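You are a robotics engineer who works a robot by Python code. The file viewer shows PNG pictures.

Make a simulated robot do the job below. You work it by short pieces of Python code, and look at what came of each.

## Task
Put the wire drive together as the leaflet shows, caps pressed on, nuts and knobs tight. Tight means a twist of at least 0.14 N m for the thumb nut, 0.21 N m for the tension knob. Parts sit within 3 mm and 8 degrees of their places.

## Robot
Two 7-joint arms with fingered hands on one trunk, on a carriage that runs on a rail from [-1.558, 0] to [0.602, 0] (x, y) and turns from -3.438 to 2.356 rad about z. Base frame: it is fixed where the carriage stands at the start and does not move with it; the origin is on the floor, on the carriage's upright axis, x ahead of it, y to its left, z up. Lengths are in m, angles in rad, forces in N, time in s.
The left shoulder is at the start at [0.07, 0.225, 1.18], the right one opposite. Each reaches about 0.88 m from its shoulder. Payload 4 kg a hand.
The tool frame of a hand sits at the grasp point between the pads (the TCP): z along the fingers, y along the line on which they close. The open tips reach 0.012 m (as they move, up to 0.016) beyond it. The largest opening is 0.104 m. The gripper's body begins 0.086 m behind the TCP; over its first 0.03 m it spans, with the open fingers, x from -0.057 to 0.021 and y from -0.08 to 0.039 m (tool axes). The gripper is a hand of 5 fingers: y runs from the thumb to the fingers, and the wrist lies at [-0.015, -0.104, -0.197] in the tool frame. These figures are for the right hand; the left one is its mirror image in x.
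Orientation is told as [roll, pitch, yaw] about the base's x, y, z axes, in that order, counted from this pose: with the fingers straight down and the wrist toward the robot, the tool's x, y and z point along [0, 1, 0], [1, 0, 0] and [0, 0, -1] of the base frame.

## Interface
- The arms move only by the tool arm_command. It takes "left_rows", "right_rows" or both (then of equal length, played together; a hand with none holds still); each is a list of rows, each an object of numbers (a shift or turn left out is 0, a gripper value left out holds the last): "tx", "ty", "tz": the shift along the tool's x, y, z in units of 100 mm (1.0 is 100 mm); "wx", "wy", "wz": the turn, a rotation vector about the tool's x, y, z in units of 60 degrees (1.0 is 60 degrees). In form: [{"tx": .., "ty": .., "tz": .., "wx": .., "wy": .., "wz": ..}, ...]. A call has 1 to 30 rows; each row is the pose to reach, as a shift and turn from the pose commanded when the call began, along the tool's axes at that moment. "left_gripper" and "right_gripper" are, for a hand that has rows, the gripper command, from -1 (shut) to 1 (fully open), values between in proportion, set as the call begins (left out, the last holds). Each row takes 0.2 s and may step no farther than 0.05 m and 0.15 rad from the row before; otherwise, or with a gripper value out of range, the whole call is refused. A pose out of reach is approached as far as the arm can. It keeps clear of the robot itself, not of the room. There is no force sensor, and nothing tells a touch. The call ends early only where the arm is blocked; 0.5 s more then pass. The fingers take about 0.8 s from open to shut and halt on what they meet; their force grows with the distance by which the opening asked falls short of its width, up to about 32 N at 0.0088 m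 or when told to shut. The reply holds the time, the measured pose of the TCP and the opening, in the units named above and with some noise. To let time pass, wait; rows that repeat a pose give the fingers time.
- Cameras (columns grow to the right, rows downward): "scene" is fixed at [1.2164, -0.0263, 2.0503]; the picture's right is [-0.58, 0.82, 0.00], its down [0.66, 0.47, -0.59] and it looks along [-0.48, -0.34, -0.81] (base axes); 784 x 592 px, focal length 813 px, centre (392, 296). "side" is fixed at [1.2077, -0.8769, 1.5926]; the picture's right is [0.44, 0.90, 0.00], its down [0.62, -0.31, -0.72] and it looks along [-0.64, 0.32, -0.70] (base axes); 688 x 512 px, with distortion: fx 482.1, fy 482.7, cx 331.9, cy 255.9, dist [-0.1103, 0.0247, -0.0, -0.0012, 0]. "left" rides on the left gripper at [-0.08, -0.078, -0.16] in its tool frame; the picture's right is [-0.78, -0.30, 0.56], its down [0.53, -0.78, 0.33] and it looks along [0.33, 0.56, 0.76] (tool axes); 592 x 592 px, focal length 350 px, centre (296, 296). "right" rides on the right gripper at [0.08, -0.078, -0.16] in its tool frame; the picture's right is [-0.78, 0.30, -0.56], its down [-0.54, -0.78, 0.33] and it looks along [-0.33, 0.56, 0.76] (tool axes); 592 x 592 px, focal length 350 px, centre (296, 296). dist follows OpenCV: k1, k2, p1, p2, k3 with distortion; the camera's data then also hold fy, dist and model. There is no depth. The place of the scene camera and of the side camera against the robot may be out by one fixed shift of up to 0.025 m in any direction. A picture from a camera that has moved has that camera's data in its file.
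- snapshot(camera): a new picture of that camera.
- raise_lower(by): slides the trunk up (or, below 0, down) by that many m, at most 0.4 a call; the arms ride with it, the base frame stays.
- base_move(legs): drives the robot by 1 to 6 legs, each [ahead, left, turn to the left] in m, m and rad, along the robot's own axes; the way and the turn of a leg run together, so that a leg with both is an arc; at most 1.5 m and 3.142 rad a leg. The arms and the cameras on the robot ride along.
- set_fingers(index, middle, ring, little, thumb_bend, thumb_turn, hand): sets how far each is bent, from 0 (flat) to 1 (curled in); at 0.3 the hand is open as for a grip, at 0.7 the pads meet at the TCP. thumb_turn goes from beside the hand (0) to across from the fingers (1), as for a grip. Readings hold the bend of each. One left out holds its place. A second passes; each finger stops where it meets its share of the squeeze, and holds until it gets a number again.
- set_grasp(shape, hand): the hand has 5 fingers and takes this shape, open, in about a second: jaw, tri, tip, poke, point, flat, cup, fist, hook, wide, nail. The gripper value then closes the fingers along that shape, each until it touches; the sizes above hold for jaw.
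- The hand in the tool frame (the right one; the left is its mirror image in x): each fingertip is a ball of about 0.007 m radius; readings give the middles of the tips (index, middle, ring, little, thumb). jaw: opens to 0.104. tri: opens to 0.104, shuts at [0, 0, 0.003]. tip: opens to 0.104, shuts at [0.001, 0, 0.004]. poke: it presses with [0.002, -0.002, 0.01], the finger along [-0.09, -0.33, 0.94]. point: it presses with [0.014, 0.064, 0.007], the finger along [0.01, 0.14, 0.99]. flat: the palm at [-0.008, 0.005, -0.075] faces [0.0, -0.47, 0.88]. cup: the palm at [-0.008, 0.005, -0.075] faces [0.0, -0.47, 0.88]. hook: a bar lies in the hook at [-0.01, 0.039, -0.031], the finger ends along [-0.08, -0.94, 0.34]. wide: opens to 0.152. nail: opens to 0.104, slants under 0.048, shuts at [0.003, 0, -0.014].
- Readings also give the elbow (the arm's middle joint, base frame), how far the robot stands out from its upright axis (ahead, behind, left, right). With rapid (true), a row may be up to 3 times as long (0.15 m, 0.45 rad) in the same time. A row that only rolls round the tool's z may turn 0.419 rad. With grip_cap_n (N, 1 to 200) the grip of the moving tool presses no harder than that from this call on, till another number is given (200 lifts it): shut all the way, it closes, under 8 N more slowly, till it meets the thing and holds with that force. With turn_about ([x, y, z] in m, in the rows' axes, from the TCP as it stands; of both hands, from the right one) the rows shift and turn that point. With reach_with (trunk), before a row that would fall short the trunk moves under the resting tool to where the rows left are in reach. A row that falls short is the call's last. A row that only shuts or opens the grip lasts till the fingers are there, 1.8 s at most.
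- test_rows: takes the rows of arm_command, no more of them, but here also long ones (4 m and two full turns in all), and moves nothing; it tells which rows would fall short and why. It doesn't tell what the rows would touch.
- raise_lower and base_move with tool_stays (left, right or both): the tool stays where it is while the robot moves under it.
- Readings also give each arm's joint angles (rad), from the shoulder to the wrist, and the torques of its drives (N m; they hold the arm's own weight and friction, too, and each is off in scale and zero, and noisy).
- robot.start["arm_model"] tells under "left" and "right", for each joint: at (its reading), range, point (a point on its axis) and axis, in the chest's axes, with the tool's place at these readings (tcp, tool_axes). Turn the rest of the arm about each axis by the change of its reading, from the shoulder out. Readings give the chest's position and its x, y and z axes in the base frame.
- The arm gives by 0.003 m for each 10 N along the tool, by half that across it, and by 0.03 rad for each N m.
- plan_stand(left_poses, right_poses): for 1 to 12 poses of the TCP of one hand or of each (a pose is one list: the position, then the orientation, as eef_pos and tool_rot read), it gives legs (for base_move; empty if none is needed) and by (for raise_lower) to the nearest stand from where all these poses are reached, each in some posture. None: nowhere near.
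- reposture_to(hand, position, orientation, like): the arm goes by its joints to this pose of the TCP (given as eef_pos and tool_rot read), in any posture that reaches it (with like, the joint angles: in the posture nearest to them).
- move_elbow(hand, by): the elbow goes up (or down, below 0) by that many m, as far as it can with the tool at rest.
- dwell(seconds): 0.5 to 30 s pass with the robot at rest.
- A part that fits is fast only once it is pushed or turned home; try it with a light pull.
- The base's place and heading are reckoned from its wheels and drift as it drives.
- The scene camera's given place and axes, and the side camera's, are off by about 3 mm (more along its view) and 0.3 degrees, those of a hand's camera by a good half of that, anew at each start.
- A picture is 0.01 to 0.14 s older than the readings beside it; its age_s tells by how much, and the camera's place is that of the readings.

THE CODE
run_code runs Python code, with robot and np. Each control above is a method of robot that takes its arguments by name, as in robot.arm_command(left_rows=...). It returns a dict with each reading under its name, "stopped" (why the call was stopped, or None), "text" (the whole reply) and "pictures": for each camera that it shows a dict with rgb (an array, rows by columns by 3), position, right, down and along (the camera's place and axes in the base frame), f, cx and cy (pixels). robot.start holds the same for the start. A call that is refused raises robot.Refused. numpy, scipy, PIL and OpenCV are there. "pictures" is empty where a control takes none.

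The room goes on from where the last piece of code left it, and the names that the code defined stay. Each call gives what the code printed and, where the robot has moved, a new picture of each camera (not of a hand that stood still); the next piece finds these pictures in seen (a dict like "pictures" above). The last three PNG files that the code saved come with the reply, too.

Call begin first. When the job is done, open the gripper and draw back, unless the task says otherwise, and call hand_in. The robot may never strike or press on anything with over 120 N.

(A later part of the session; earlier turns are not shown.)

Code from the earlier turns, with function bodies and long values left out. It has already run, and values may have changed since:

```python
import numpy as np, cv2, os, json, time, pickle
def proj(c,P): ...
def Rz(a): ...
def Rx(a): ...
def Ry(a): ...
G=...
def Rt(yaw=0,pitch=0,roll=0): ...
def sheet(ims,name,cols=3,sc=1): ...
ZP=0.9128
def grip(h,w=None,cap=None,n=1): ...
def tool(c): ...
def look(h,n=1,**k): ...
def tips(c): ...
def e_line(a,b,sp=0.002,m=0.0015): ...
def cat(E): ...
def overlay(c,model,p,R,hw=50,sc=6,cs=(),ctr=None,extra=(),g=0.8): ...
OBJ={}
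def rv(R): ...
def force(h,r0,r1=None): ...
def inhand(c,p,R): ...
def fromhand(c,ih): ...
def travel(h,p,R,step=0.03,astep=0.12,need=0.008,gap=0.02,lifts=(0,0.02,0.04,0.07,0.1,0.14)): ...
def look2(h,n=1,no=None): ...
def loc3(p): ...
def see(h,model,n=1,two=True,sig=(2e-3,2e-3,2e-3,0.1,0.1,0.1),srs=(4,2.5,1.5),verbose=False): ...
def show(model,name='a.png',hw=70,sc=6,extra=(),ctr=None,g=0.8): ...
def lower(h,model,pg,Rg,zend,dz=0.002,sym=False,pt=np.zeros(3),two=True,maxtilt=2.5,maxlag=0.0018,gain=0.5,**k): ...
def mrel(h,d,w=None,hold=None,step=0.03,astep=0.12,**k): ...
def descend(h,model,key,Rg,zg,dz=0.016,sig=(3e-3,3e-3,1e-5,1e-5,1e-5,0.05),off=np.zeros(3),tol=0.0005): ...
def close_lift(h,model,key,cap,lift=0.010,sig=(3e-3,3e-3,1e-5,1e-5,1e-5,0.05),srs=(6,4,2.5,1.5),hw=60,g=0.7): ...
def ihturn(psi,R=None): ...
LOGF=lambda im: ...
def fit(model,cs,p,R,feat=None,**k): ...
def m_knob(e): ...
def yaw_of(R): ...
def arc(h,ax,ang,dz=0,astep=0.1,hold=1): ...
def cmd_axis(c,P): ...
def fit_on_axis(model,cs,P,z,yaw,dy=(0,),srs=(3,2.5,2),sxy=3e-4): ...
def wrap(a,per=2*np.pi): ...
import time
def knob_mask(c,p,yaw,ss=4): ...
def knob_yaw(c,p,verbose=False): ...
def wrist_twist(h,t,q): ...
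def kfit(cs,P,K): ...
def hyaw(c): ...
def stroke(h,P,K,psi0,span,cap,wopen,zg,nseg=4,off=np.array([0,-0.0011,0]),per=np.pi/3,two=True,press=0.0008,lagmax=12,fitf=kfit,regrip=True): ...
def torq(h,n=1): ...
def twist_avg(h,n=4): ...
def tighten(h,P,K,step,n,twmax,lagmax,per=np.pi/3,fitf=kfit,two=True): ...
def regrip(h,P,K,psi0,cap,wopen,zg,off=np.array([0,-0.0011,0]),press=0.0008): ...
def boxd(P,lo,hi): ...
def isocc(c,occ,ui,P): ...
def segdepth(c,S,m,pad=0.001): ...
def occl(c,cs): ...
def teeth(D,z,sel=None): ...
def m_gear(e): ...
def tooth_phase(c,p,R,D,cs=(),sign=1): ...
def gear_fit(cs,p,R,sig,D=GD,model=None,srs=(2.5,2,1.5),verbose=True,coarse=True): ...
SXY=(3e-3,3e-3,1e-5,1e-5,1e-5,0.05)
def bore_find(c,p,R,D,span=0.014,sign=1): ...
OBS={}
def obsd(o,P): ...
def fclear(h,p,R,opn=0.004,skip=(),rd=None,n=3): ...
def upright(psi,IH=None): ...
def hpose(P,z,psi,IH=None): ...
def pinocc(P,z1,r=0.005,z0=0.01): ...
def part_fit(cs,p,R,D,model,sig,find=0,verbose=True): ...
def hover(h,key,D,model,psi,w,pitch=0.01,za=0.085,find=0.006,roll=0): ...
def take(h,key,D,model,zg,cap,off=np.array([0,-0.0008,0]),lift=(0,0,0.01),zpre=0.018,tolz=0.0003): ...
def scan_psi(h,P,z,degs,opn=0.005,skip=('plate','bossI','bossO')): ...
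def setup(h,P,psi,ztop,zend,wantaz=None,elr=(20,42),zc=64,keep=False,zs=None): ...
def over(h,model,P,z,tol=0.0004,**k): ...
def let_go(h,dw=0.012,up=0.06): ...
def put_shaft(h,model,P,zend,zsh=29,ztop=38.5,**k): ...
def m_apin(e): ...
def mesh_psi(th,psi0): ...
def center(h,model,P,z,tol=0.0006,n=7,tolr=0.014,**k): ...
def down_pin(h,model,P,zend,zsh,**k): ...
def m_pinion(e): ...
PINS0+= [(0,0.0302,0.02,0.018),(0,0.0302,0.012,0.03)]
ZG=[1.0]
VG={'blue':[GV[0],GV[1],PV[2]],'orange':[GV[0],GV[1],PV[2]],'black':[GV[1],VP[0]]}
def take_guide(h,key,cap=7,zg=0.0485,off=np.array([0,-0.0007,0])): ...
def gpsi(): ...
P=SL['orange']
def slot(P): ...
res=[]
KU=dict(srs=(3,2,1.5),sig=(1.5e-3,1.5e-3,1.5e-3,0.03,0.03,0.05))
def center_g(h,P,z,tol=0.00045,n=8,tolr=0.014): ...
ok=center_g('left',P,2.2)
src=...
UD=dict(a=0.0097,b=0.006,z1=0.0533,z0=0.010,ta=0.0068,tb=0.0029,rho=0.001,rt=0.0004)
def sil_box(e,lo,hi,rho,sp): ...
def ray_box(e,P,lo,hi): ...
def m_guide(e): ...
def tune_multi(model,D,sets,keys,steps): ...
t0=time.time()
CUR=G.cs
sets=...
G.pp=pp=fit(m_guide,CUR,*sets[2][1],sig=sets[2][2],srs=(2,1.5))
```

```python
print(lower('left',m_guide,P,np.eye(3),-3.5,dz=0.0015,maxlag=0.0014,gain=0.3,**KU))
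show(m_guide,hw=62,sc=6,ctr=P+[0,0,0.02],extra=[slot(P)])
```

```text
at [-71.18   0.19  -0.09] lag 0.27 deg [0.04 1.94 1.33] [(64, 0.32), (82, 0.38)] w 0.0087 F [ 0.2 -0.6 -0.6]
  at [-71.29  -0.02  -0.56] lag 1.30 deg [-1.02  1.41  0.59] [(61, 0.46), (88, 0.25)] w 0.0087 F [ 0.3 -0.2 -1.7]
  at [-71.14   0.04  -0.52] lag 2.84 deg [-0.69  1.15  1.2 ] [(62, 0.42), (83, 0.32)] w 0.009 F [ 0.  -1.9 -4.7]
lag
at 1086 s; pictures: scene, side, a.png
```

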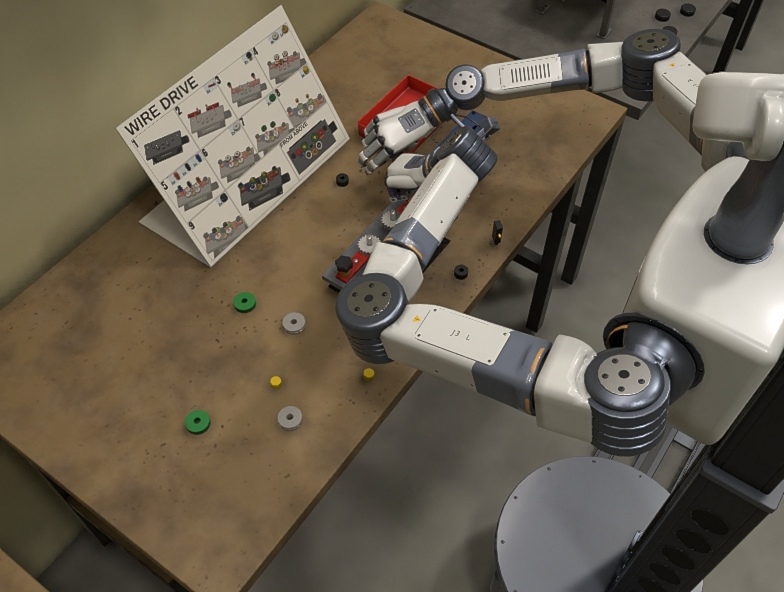

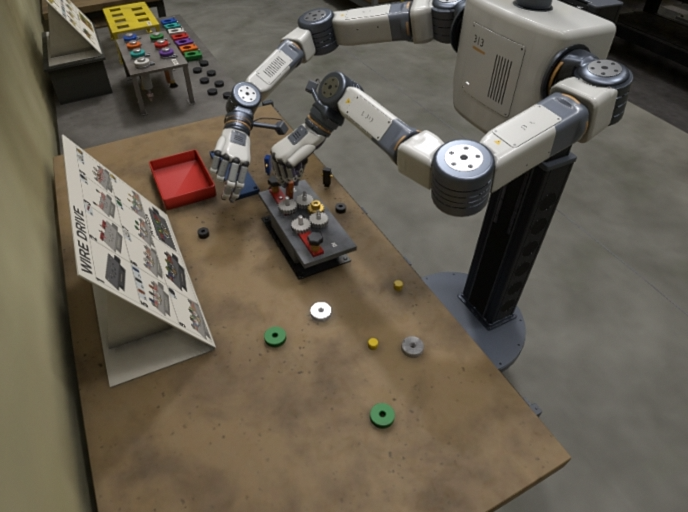

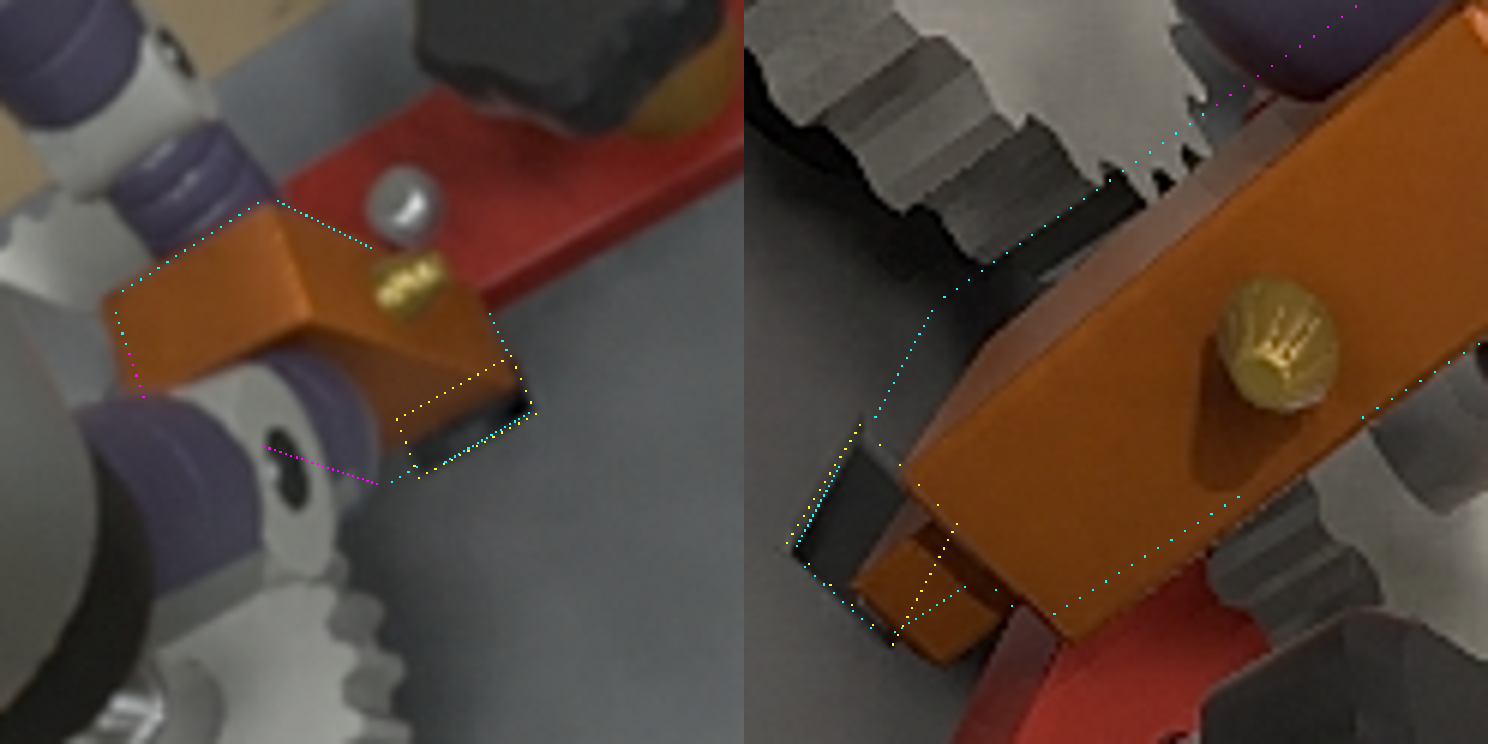

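```python
src='''
def ORF(im):
    l=np.log(im+12); return np.stack([(l[...,0]-l[...,2])*75,(l[...,0]-l[...,1])*75,l.mean(2)*G.wl],-1)
G.wl=25
def guide_multi(h,n=2,rx=(-0.07,0,0.07),ry=(-0.04,0.04),two=True,**k):
    cs=list(look2(h,n)) if two else [look(h,n)]; p,R=fromhand(cs[0],G.IH); top=p+R@[0,0,0.047]; res=[]; oc=[occl(c,cs) for c in cs]
    for a in rx:
        for b in ry:
            R_=Rx(a)@Ry(b)@R; q=fit(m_guide,cs,top-R_@[0,0,0.047],R_,sig=(3e-3,3e-3,2e-3,0.07,0.07,0.05),srs=(6,4,2.5,1.5),verbose=False,occs=oc,**k); res.append((sum(a*np.exp(-(b/0.4)**2) for a,b in G.fitq),q,G.fitq))
    res.sort(key=lambda x:-x[0])
    for s,q,fq in res[:3]: print('  ',round(s),loc3(q[0]),np.degrees(rv(q[1])).round(2),[(a,round(b,2)) for a,b in fq])
    G.pp=res[0][1]; G.fitq=res[0][2]; G.cs=cs; G.IH=inhand(cs[0],*G.pp); return G.pp
'''
open('lib36.py','w').write(src); exec(src)
IHold=G.IH; mrel('left',[0,0,0.008],step=0.003); print(G.last['left_fingertips'][0],G.last['left_fingertips'][4])
pp=guide_multi('left'); print(G.IH[0]*1000,(((tips(G.cs[0])-pp[0])@pp[1])[[0,4]]*1000).round(1).tolist())
show(m_guide,hw=72,sc=5,ctr=P+[0,0,0.027],extra=[slot(P)])
```

```text
[-0.0008, 0.0098, 0.0027] [-0.0007, -0.0126, 0.0034]
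   123 [-69.74  -3.62   5.21] [-4.52  0.61 -1.2 ] [(46, 0.26), (138, 0.25)]
   120 [-69.49  -3.65   5.16] [-4.55  0.25 -1.16] [(46, 0.26), (138, 0.26)]
   43 [-70.28   3.05   6.11] [ 2.28 -0.27  1.34] [(60, 0.29), (69, 0.6)]
[-1.0068  0.1968 49.1536] [[1.1, -11.1, 46.1], [0.9, 11.3, 46.1]]
at 1087 s; pictures: scene, left, side, a.png
```

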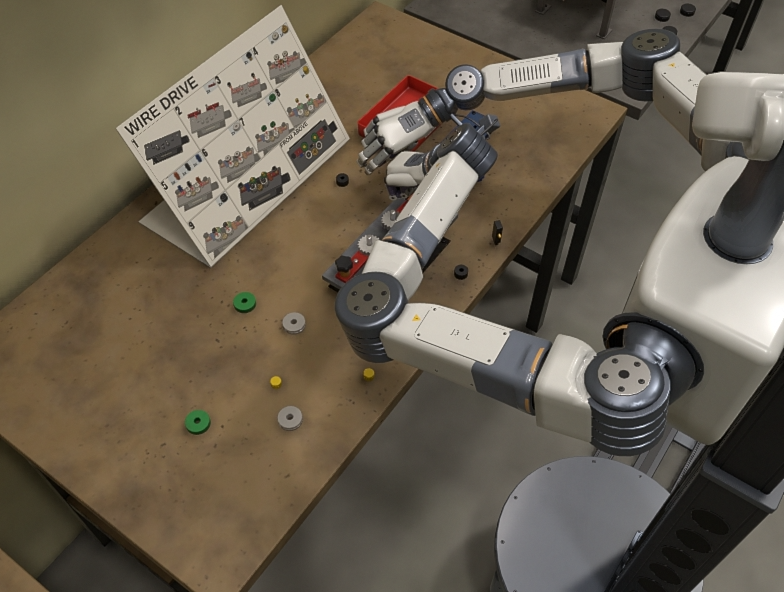

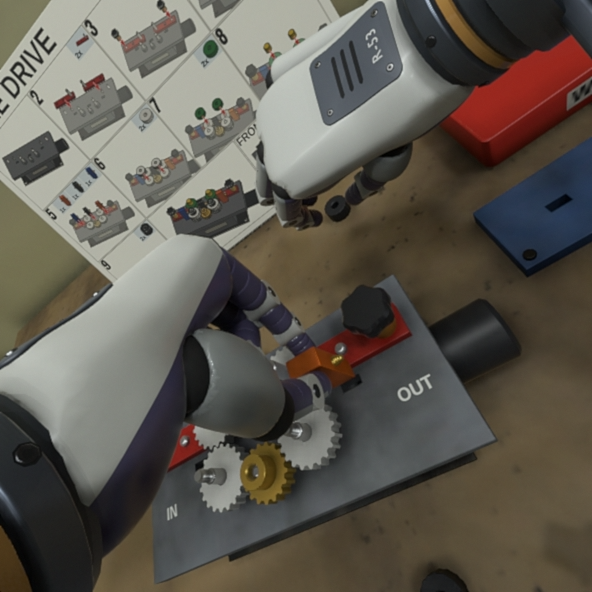

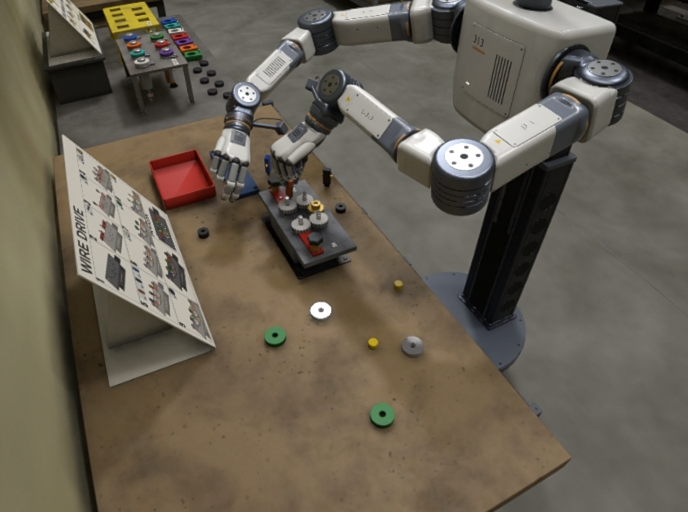

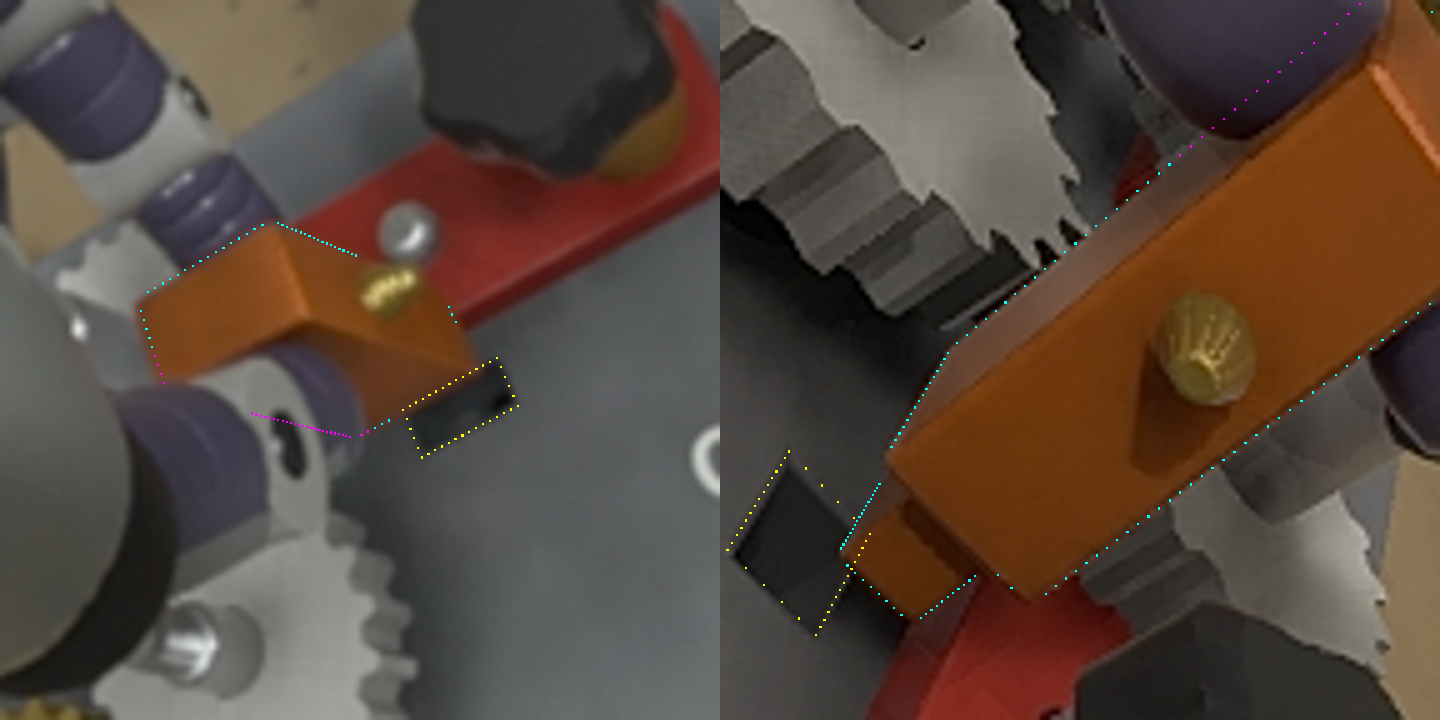

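```python
def m_guide(e):
    d=UD; lo,hi=np.array([-d['a'],-d['b'],d['z0']]),np.array([d['a'],d['b'],d['z1']])
    P,T=cat(sil_box(e,lo,hi,d['rho'],0.001)); k=~ray_box(e,P,(-0.0175,-0.0035,0.030),(0.0175,0.0035,0.038))
    P2,T2=cat(sil_box(e,(-d['ta'],-d['tb'],0),(d['ta'],d['tb'],d['z0']+0.002),d['rt'],0.0006))
    k2=~ray_box(e,P2,lo+0.0005,hi-0.0005)&(P2[:,2]+ZG[0]>0.0005)
    k&=~ray_box(e,P,(-d['ta']+0.0001,-d['tb']+0.0001,0.0001),(d['ta']-0.0001,d['tb']-0.0001,d['z0']))
    return cat([(P[k],T[k]),(P2[k2],T2[k2])])
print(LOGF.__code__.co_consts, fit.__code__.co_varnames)
_LOGF=LOGF
def LOGF(im): return (G.feat or _LOGF)(im)
G.feat=ORF; G.wl=20
ok=center_g('left',P,3.0,tol=0.0008,n=4); print(ok)
sets=[[VG[k],OBJ[k],SXY,[occl(c,[]) for c in VG[k]]] for k in('orange',)]+[[G.cs,G.pp,(1.5e-3,1.5e-3,1.5e-3,0.03,0.03,0.03),[occl(c,G.cs) for c in G.cs]]]
CUR=G.cs; tune_multi(m_guide,UD,sets,['a','b','z0','z1','ta','tb','rho'],(0.0003,0.00015))
G.pp=pp=fit(m_guide,CUR,*sets[1][1],sig=sets[1][2],srs=(2,1.5)); G.cs=CUR; G.IH=inhand(CUR[0],*pp); print(loc3(pp[0]))
show(m_guide,hw=45,sc=8,ctr=P+[0,0,0.014],extra=[slot(P)])
```

```text
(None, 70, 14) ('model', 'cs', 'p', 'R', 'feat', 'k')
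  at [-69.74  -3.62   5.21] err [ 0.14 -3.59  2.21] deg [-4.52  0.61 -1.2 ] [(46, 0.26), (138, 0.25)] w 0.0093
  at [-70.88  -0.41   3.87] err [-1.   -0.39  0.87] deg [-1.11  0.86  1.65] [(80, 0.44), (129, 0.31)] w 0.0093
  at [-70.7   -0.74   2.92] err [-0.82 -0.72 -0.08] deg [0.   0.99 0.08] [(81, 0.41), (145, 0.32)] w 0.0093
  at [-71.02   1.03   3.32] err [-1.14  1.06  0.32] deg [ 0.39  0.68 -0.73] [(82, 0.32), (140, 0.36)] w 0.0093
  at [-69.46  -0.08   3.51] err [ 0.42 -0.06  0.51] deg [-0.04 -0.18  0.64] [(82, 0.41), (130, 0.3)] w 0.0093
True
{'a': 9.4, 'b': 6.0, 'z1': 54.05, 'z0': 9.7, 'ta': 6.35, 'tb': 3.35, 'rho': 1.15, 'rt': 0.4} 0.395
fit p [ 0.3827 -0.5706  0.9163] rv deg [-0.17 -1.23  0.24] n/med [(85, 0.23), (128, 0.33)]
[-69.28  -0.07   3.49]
at 1090 s; pictures: scene, left, side, a.png
```

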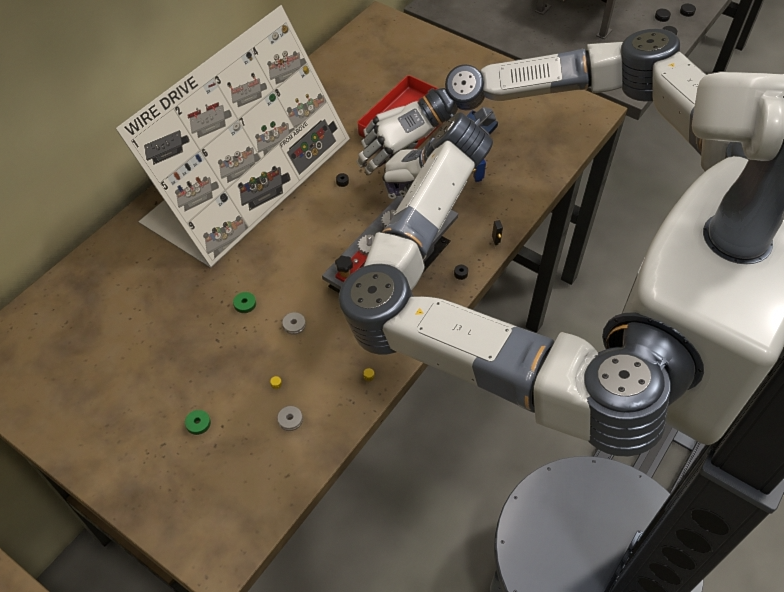

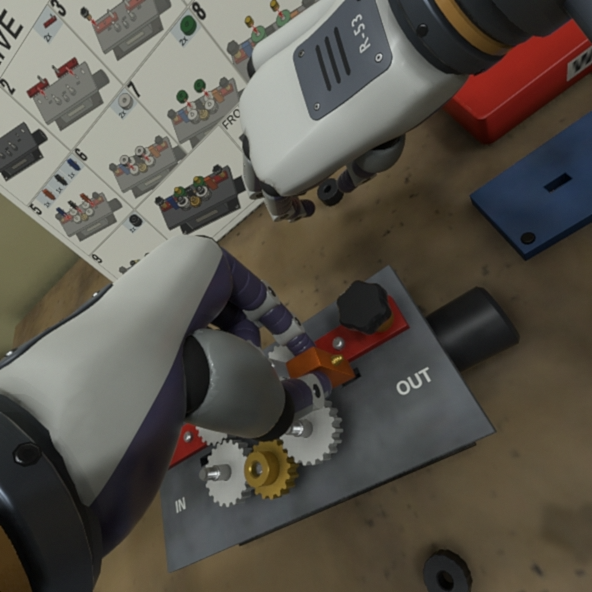

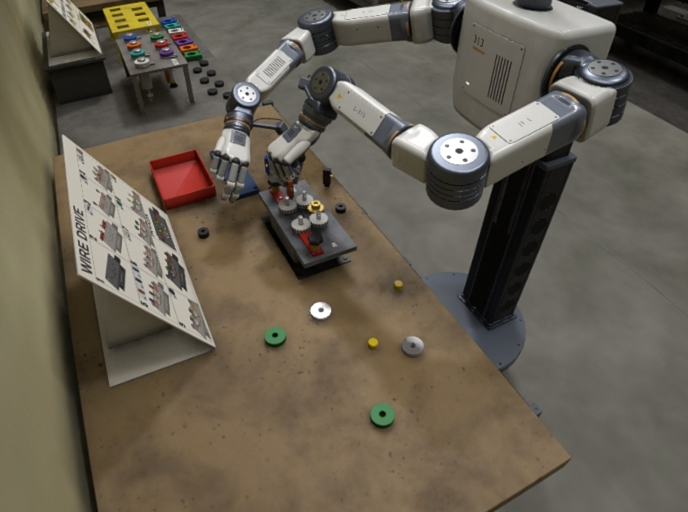

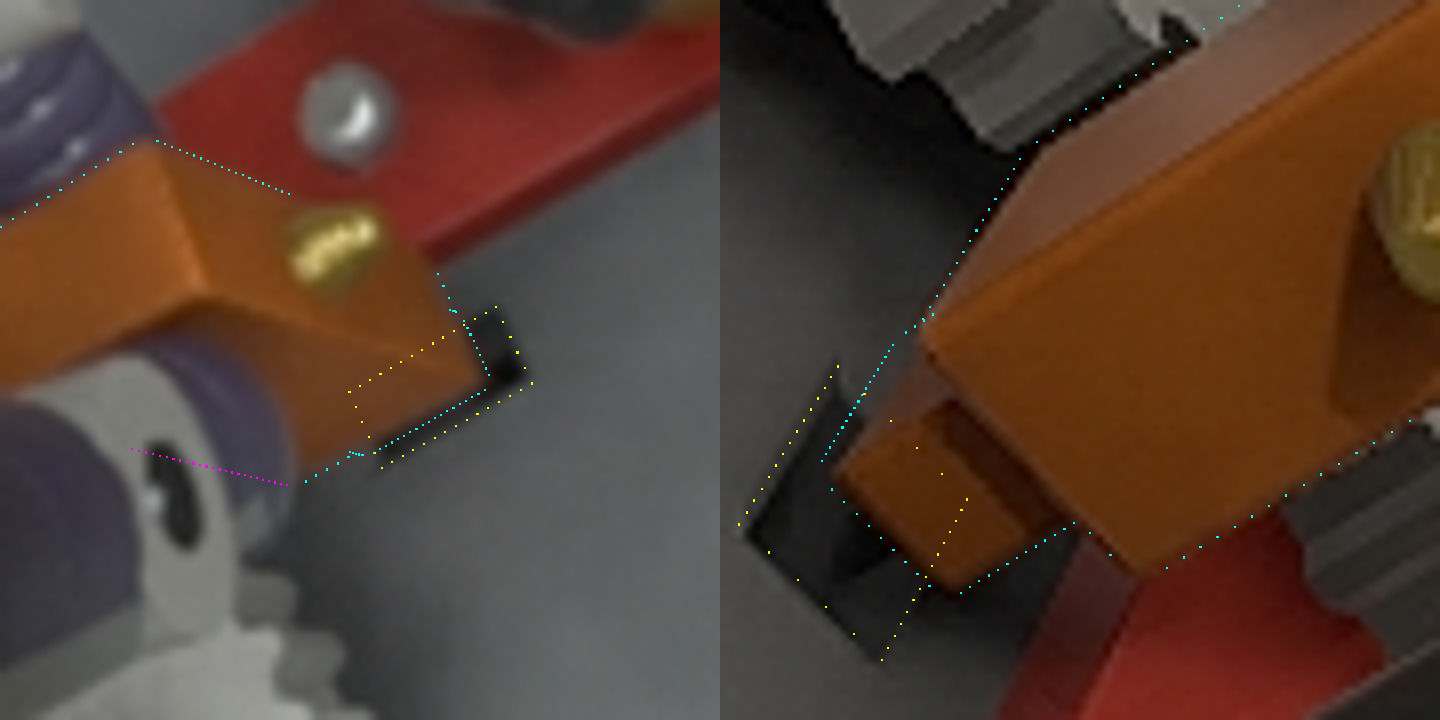

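```python
UD.update(tb=0.003,ta=0.0066,a=0.0095,z1=0.0538)
src='''
def see_g(h,jump=0.0012):
    p0=G.pp[0]; ih=G.IH; F0=G.tipsIH if hasattr(G,'tipsIH') else None; F=np.array(G.last[h+'_fingertips'])[[0,4]]
    moved=F0 is None or np.abs(F-F0).max()>0.0004; G.tipsIH=F
    if moved: return guide_multi(h,n=1,rx=(-0.05,0,0.05),ry=(0,))
    return see(h,m_guide,**KU)
def gline(tag):
    p,R=G.pp; print('  ',tag,loc3(p),'deg',np.degrees(rv(R@Rz(np.pi*np.round(yaw_of(R)/np.pi)).T)).round(2),[(a,round(b,2)) for a,b in G.fitq],'w',G.last[G.cs[0]['cam']+'_gripper_width'])
def try_slot(h,P,bias=np.zeros(2),tries=5,tol=0.00055):
    for t in range(tries):
        for i in range(7):
            p,R=G.pp; e=np.r_[P[:2]+bias,ZP+0.0012]-p; w=rv(Rz(np.pi*np.round(yaw_of(R)/np.pi))@R.T)
            if abs(e[0])<tol and abs(e[1])<tol*0.75 and -0.0012<e[2]<0.0008 and np.linalg.norm(w)<0.03: break
            if np.linalg.norm(e)>0.01 or np.linalg.norm(w)>0.2: return 'lost'
            if np.linalg.norm(w)<0.02: w=w*0
            g=0.9 if np.hypot(*e[:2])>0.0015 else 0.6; d=g*e; d[2]=0.9*e[2]
            mrel(h,d-0.85*np.cross(w,p-tool(G.cs[0])[0]),0.85*w,step=0.004,astep=0.04); see_g(h); gline('aim')
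        z0=G.pp[0][2]-ZP; mrel(h,[0,0,-z0-0.0016],step=0.0015); see_g(h); gline('down')
        if G.pp[0][2]-ZP<-0.0009: return 'in'
        mrel(h,[0,0,0.003],step=0.002); see_g(h); gline('up')
    return 'no'
'''
open('lib37.py','w').write(src); exec(src)
G.tipsIH=np.array(G.last['left_fingertips'])[[0,4]]
G.pp=fit(m_guide,CUR,*G.pp,sig=KU['sig'],srs=(2,1.5)); G.IH=inhand(CUR[0],*G.pp)
print(try_slot('left',P,tries=3))
show(m_guide,hw=45,sc=8,ctr=P+[0,0,0.012],extra=[slot(P)])
```

```text
fit p [ 0.3827 -0.5706  0.9164] rv deg [-0.09 -0.97  0.43] n/med [(82, 0.32), (137, 0.34)]
   aim [-69.37  -0.45   1.77] deg [-0.12 -0.73  0.24] [(82, 0.49), (138, 0.31)] w 0.0093
   146 [-68.52   1.28   0.97] [ 2.15 -2.3  -0.04] [(86, 0.14), (140, 0.33)]
   143 [-68.56   1.28   0.96] [ 2.16 -2.23 -0.01] [(86, 0.15), (140, 0.34)]
   142 [-68.55   1.26   0.96] [ 2.13 -2.25  0.03] [(86, 0.15), (140, 0.34)]
   aim [-68.52   1.28   0.97] deg [ 2.15 -2.3  -0.04] [(86, 0.14), (140, 0.33)] w 0.0071
   aim [-70.41  -0.4    1.33] deg [ 0.35  0.42 -1.25] [(87, 0.37), (146, 0.24)] w 0.0092
   down [-70.44  -0.19  -0.92] deg [ 0.89  0.61 -0.84] [(86, 0.31), (146, 0.22)] w 0.0092
in
at 1092 s; pictures: scene, left, side, a.png
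```

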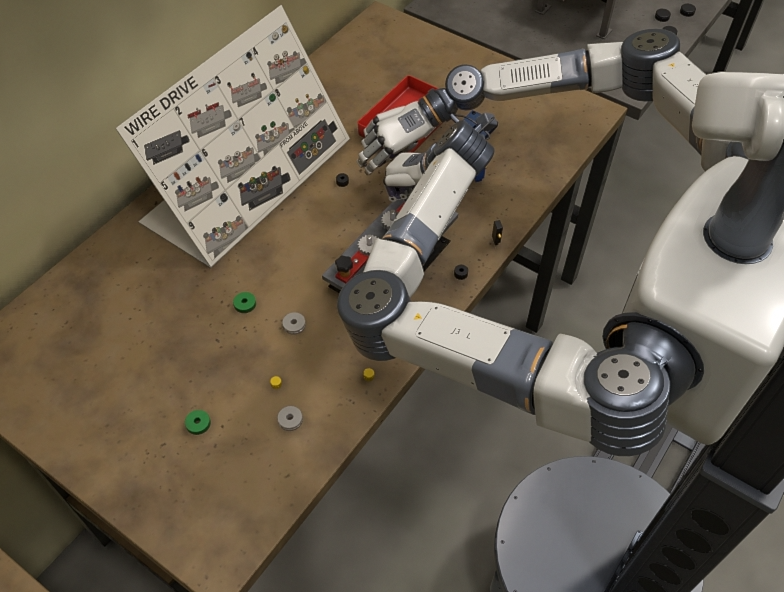

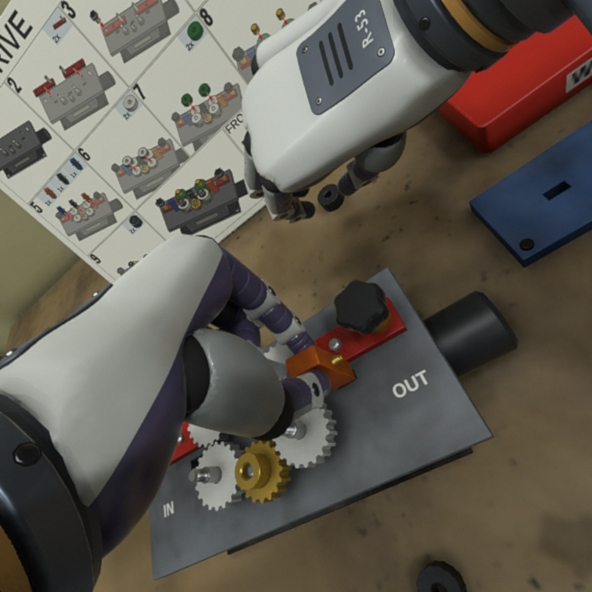

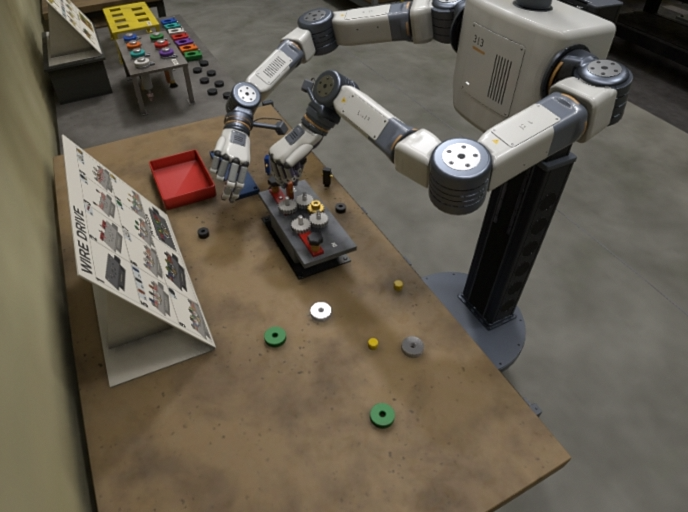

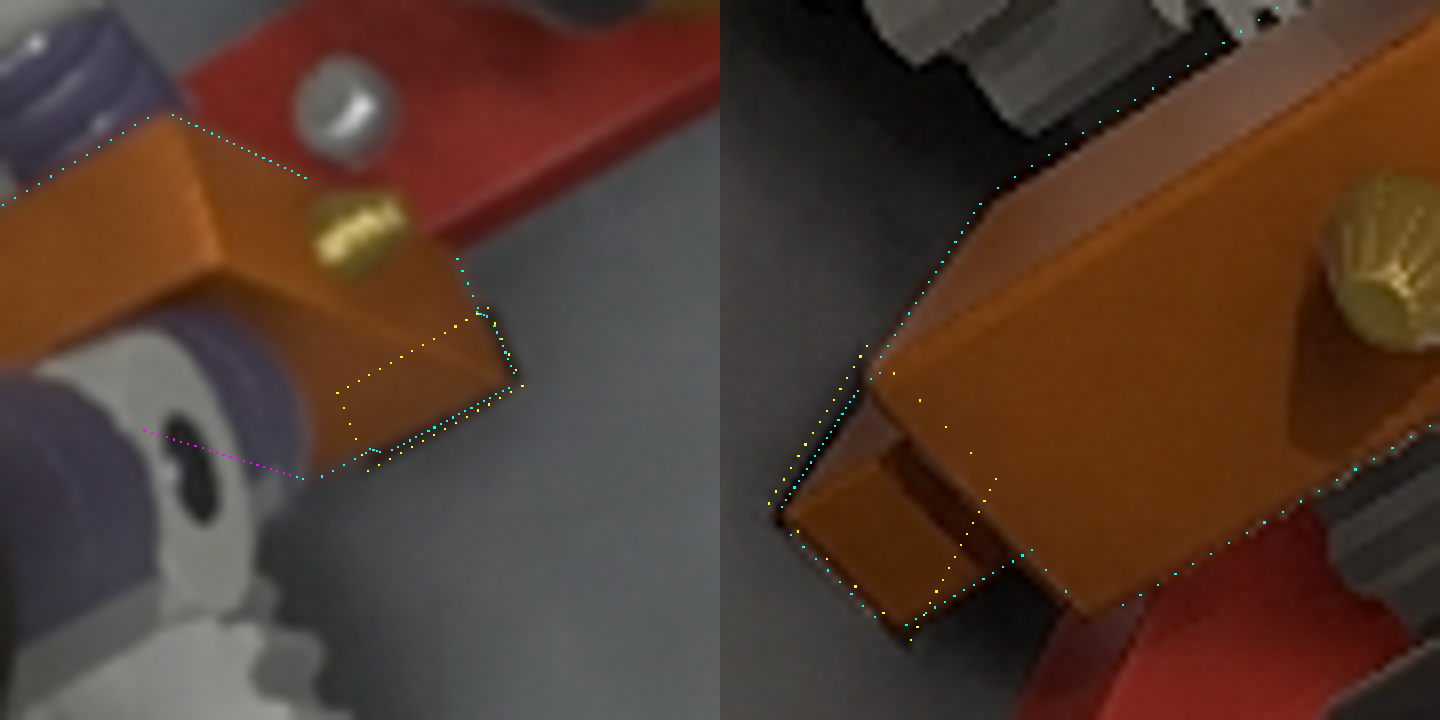

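```python
src='''
def sink_g(h,P,zend=-10.4,dz=0.0022):
    zc=G.pp[0][2]; r0=G.last
    while zc>ZP+zend/1000+1e-5:
        d=min(dz,zc-(ZP+zend/1000)); p,R=G.pp; top=p+R@[0,0,0.046]; xy=np.clip(0.4*(P-top)[:2],-0.0005,0.0005)
        mrel(h,[xy[0],xy[1],-d],step=0.002); zc-=d; ZG[0]=zc-ZP-0.0005; see_g(h); lg=G.pp[0][2]-zc; gline('lag %.2f F %s'%(lg*1000,force(h,r0).round(1)))
        if lg>0.0022: return 'lag'
    return 'down'
'''
open('lib38.py','w').write(src); exec(src)
print(sink_g('left',P))
show(m_guide,hw=62,sc=6,ctr=P+[0,0,0.018],extra=[slot(P)])
```

```text
lag -0.85 F [0.3 1.  0.7] [-69.82  -0.36  -3.97] deg [ 0.06  0.77 -0.95] [(51, 0.33), (111, 0.27)] w 0.0092
   lag -1.06 F [-0.3 -0.  -0.2] [-70.39  -0.28  -6.38] deg [-0.36  0.48 -0.88] [(49, 0.39), (108, 0.26)] w 0.0092
   lag -1.55 F [ 0.   0.9 -0.1] [-69.89  -0.08  -9.07] deg [0.51 0.31 0.75] [(50, 0.39), (96, 0.23)] w 0.0067
   lag 0.02 F [ 0.  -0.1 -2. ] [-69.65  -0.14  -9.71] deg [ 0.72 -0.3   0.63] [(49, 0.4), (95, 0.22)] w 0.0067
   lag 0.66 F [ 0.3  0.8 -2.5] [-69.81  -0.09  -9.74] deg [ 0.76 -0.24  0.68] [(49, 0.47), (95, 0.21)] w 0.0067
down
at 1096 s; pictures: scene, left, side, a.png
```

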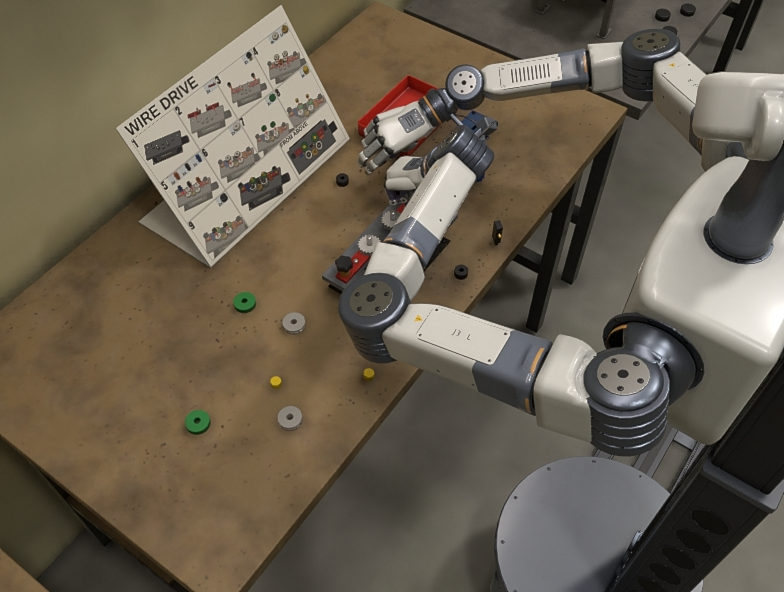

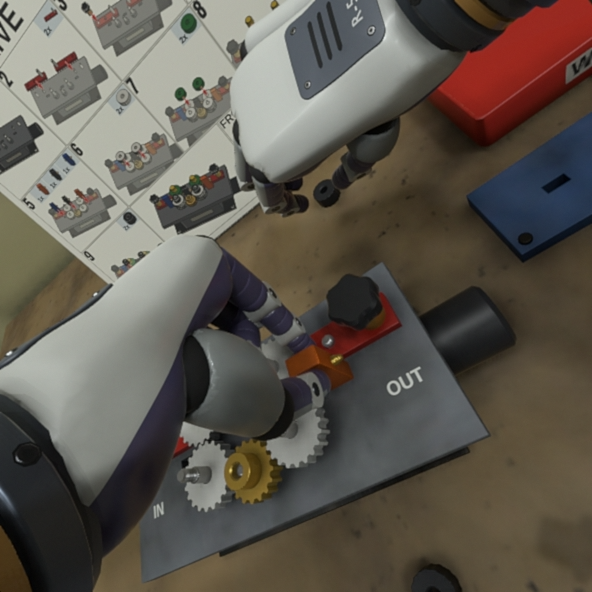

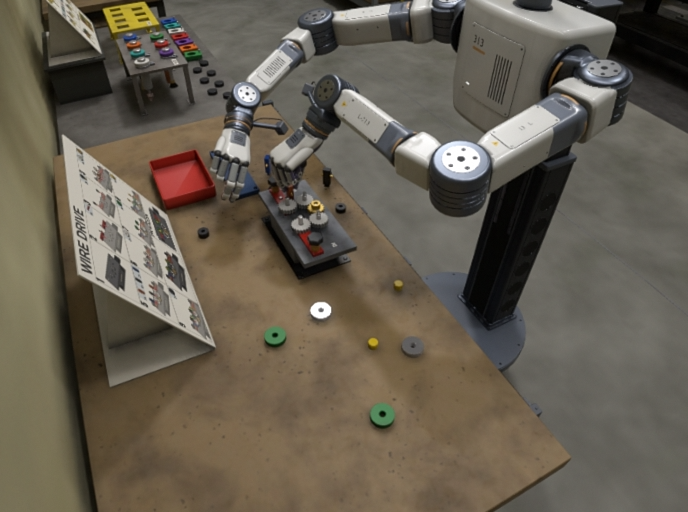

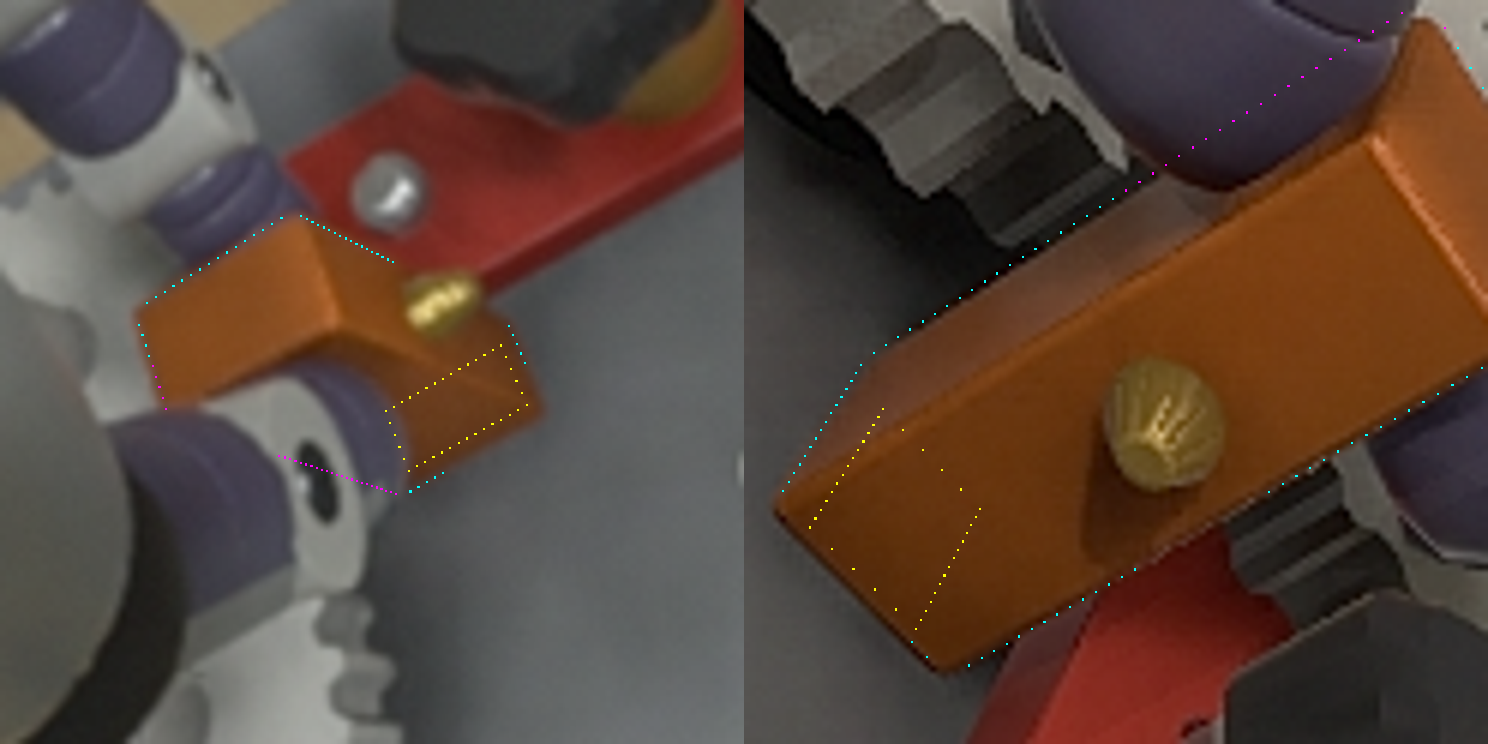

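```python
def after_guide(h,P,name):
    grip(h,0.022); mrel(h,[0,0,0.035],step=0.01); cs=list(look2(h,2)); G.cs=cs; G.pp=fit(m_guide,cs,*G.pp,sig=(1e-3,1e-3,1e-3,0.03,0.03,0.05),srs=(3,2,1.5)); gline('seated')
    u=loc3(P)[0]; OBS[name]=('b',u-9.6,-6,0,u+9.6,6,44); OBS[name+'N']=('b',u-17.5,-3,21,u+17.5,3,27.5); PINS0.append((u/1000,0,0.019,0.046)); ZG[0]=1.0
    return [overlay(c,m_guide,*G.pp,hw=70,sc=4,cs=cs,ctr=P+[0,0,0.02]) for c in cs]
ims=after_guide('left',P,'orange'); sheet(ims,'b.png')
mrel('left',[0,0,0.03]); travel('right',np.array([0.04,-0.66,1.04]),Rt(1.0,0.2))
key='blue'; G.feat=None; OBJ[key]=fit(m_guide,VG[key],*OBJ[key],sig=SXY,srs=(2,1.5)); p,Ro=OBJ[key]; G.Rg=Rt(yaw_of(Ro),0.02)
travel('left',p+[0,0,0.105],G.Rg,step=0.025)
c=look('left',2); pp=fit(m_guide,[c],p,Ro,sig=(1e-3,1e-3,1e-5,1e-5,1e-5,0.02),srs=(3,2,1.5)); G.cs=[c]; G.pp=pp; print(((pp[0]-p)*1000).round(2),c['n'])
take_guide('left','blue')
```

```text
fit p [ 0.3826 -0.571   0.9024] rv deg [-0.35 -0.39 -0.2 ] n/med [(72, 0.41), (125, 0.3)]
   seated [-69.36  -0.48 -10.43] deg [-0.35 -0.39 -0.2 ] [(72, 0.41), (125, 0.3)] w 0.0213
fit p [ 0.1775 -0.5505  0.8507] rv deg [ -0.    -0.   -36.46] n/med [(137, 0.26), (149, 0.25), (138, 0.24)]
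fit p [ 0.1775 -0.5505  0.8507] rv deg [ -0.     0.   -35.85] n/med [(121, 0.15)]
[-0.03 -0.07  0.  ] 68
[('bossI', 99.0), ('shaftI', 99.0)]
servo left it 0 err mm [ 0.07 -0.42  1.01] mrad [-0.5 -0.4  1.3]
fit p [ 0.1775 -0.5507  0.8507] rv deg [ -0.    -0.   -36.05] n/med [(96, 0.19)]
servo left it 0 err mm [0.03 0.03 0.45] mrad [0.9 0.5 0.7]
fit p [ 0.1775 -0.5505  0.8507] rv deg [ -0.01  -0.11 -37.1 ] n/med [(84, 0.17)]
shut 0.0098 in hand [-0.37 -1.68 48.78] [[-0.5, -10.6, 45.2], [1.2, 12.5, 45.5]]
fit p [ 0.1776 -0.5501  0.8629] rv deg [  0.26   0.66 -39.2 ] n/med [(85, 0.13)]
lifted 12.2 0.0093 in hand [-0.25 -1.99 48.52]
at 1111 s; pictures: scene, right, left, side, b.png, a.png
```

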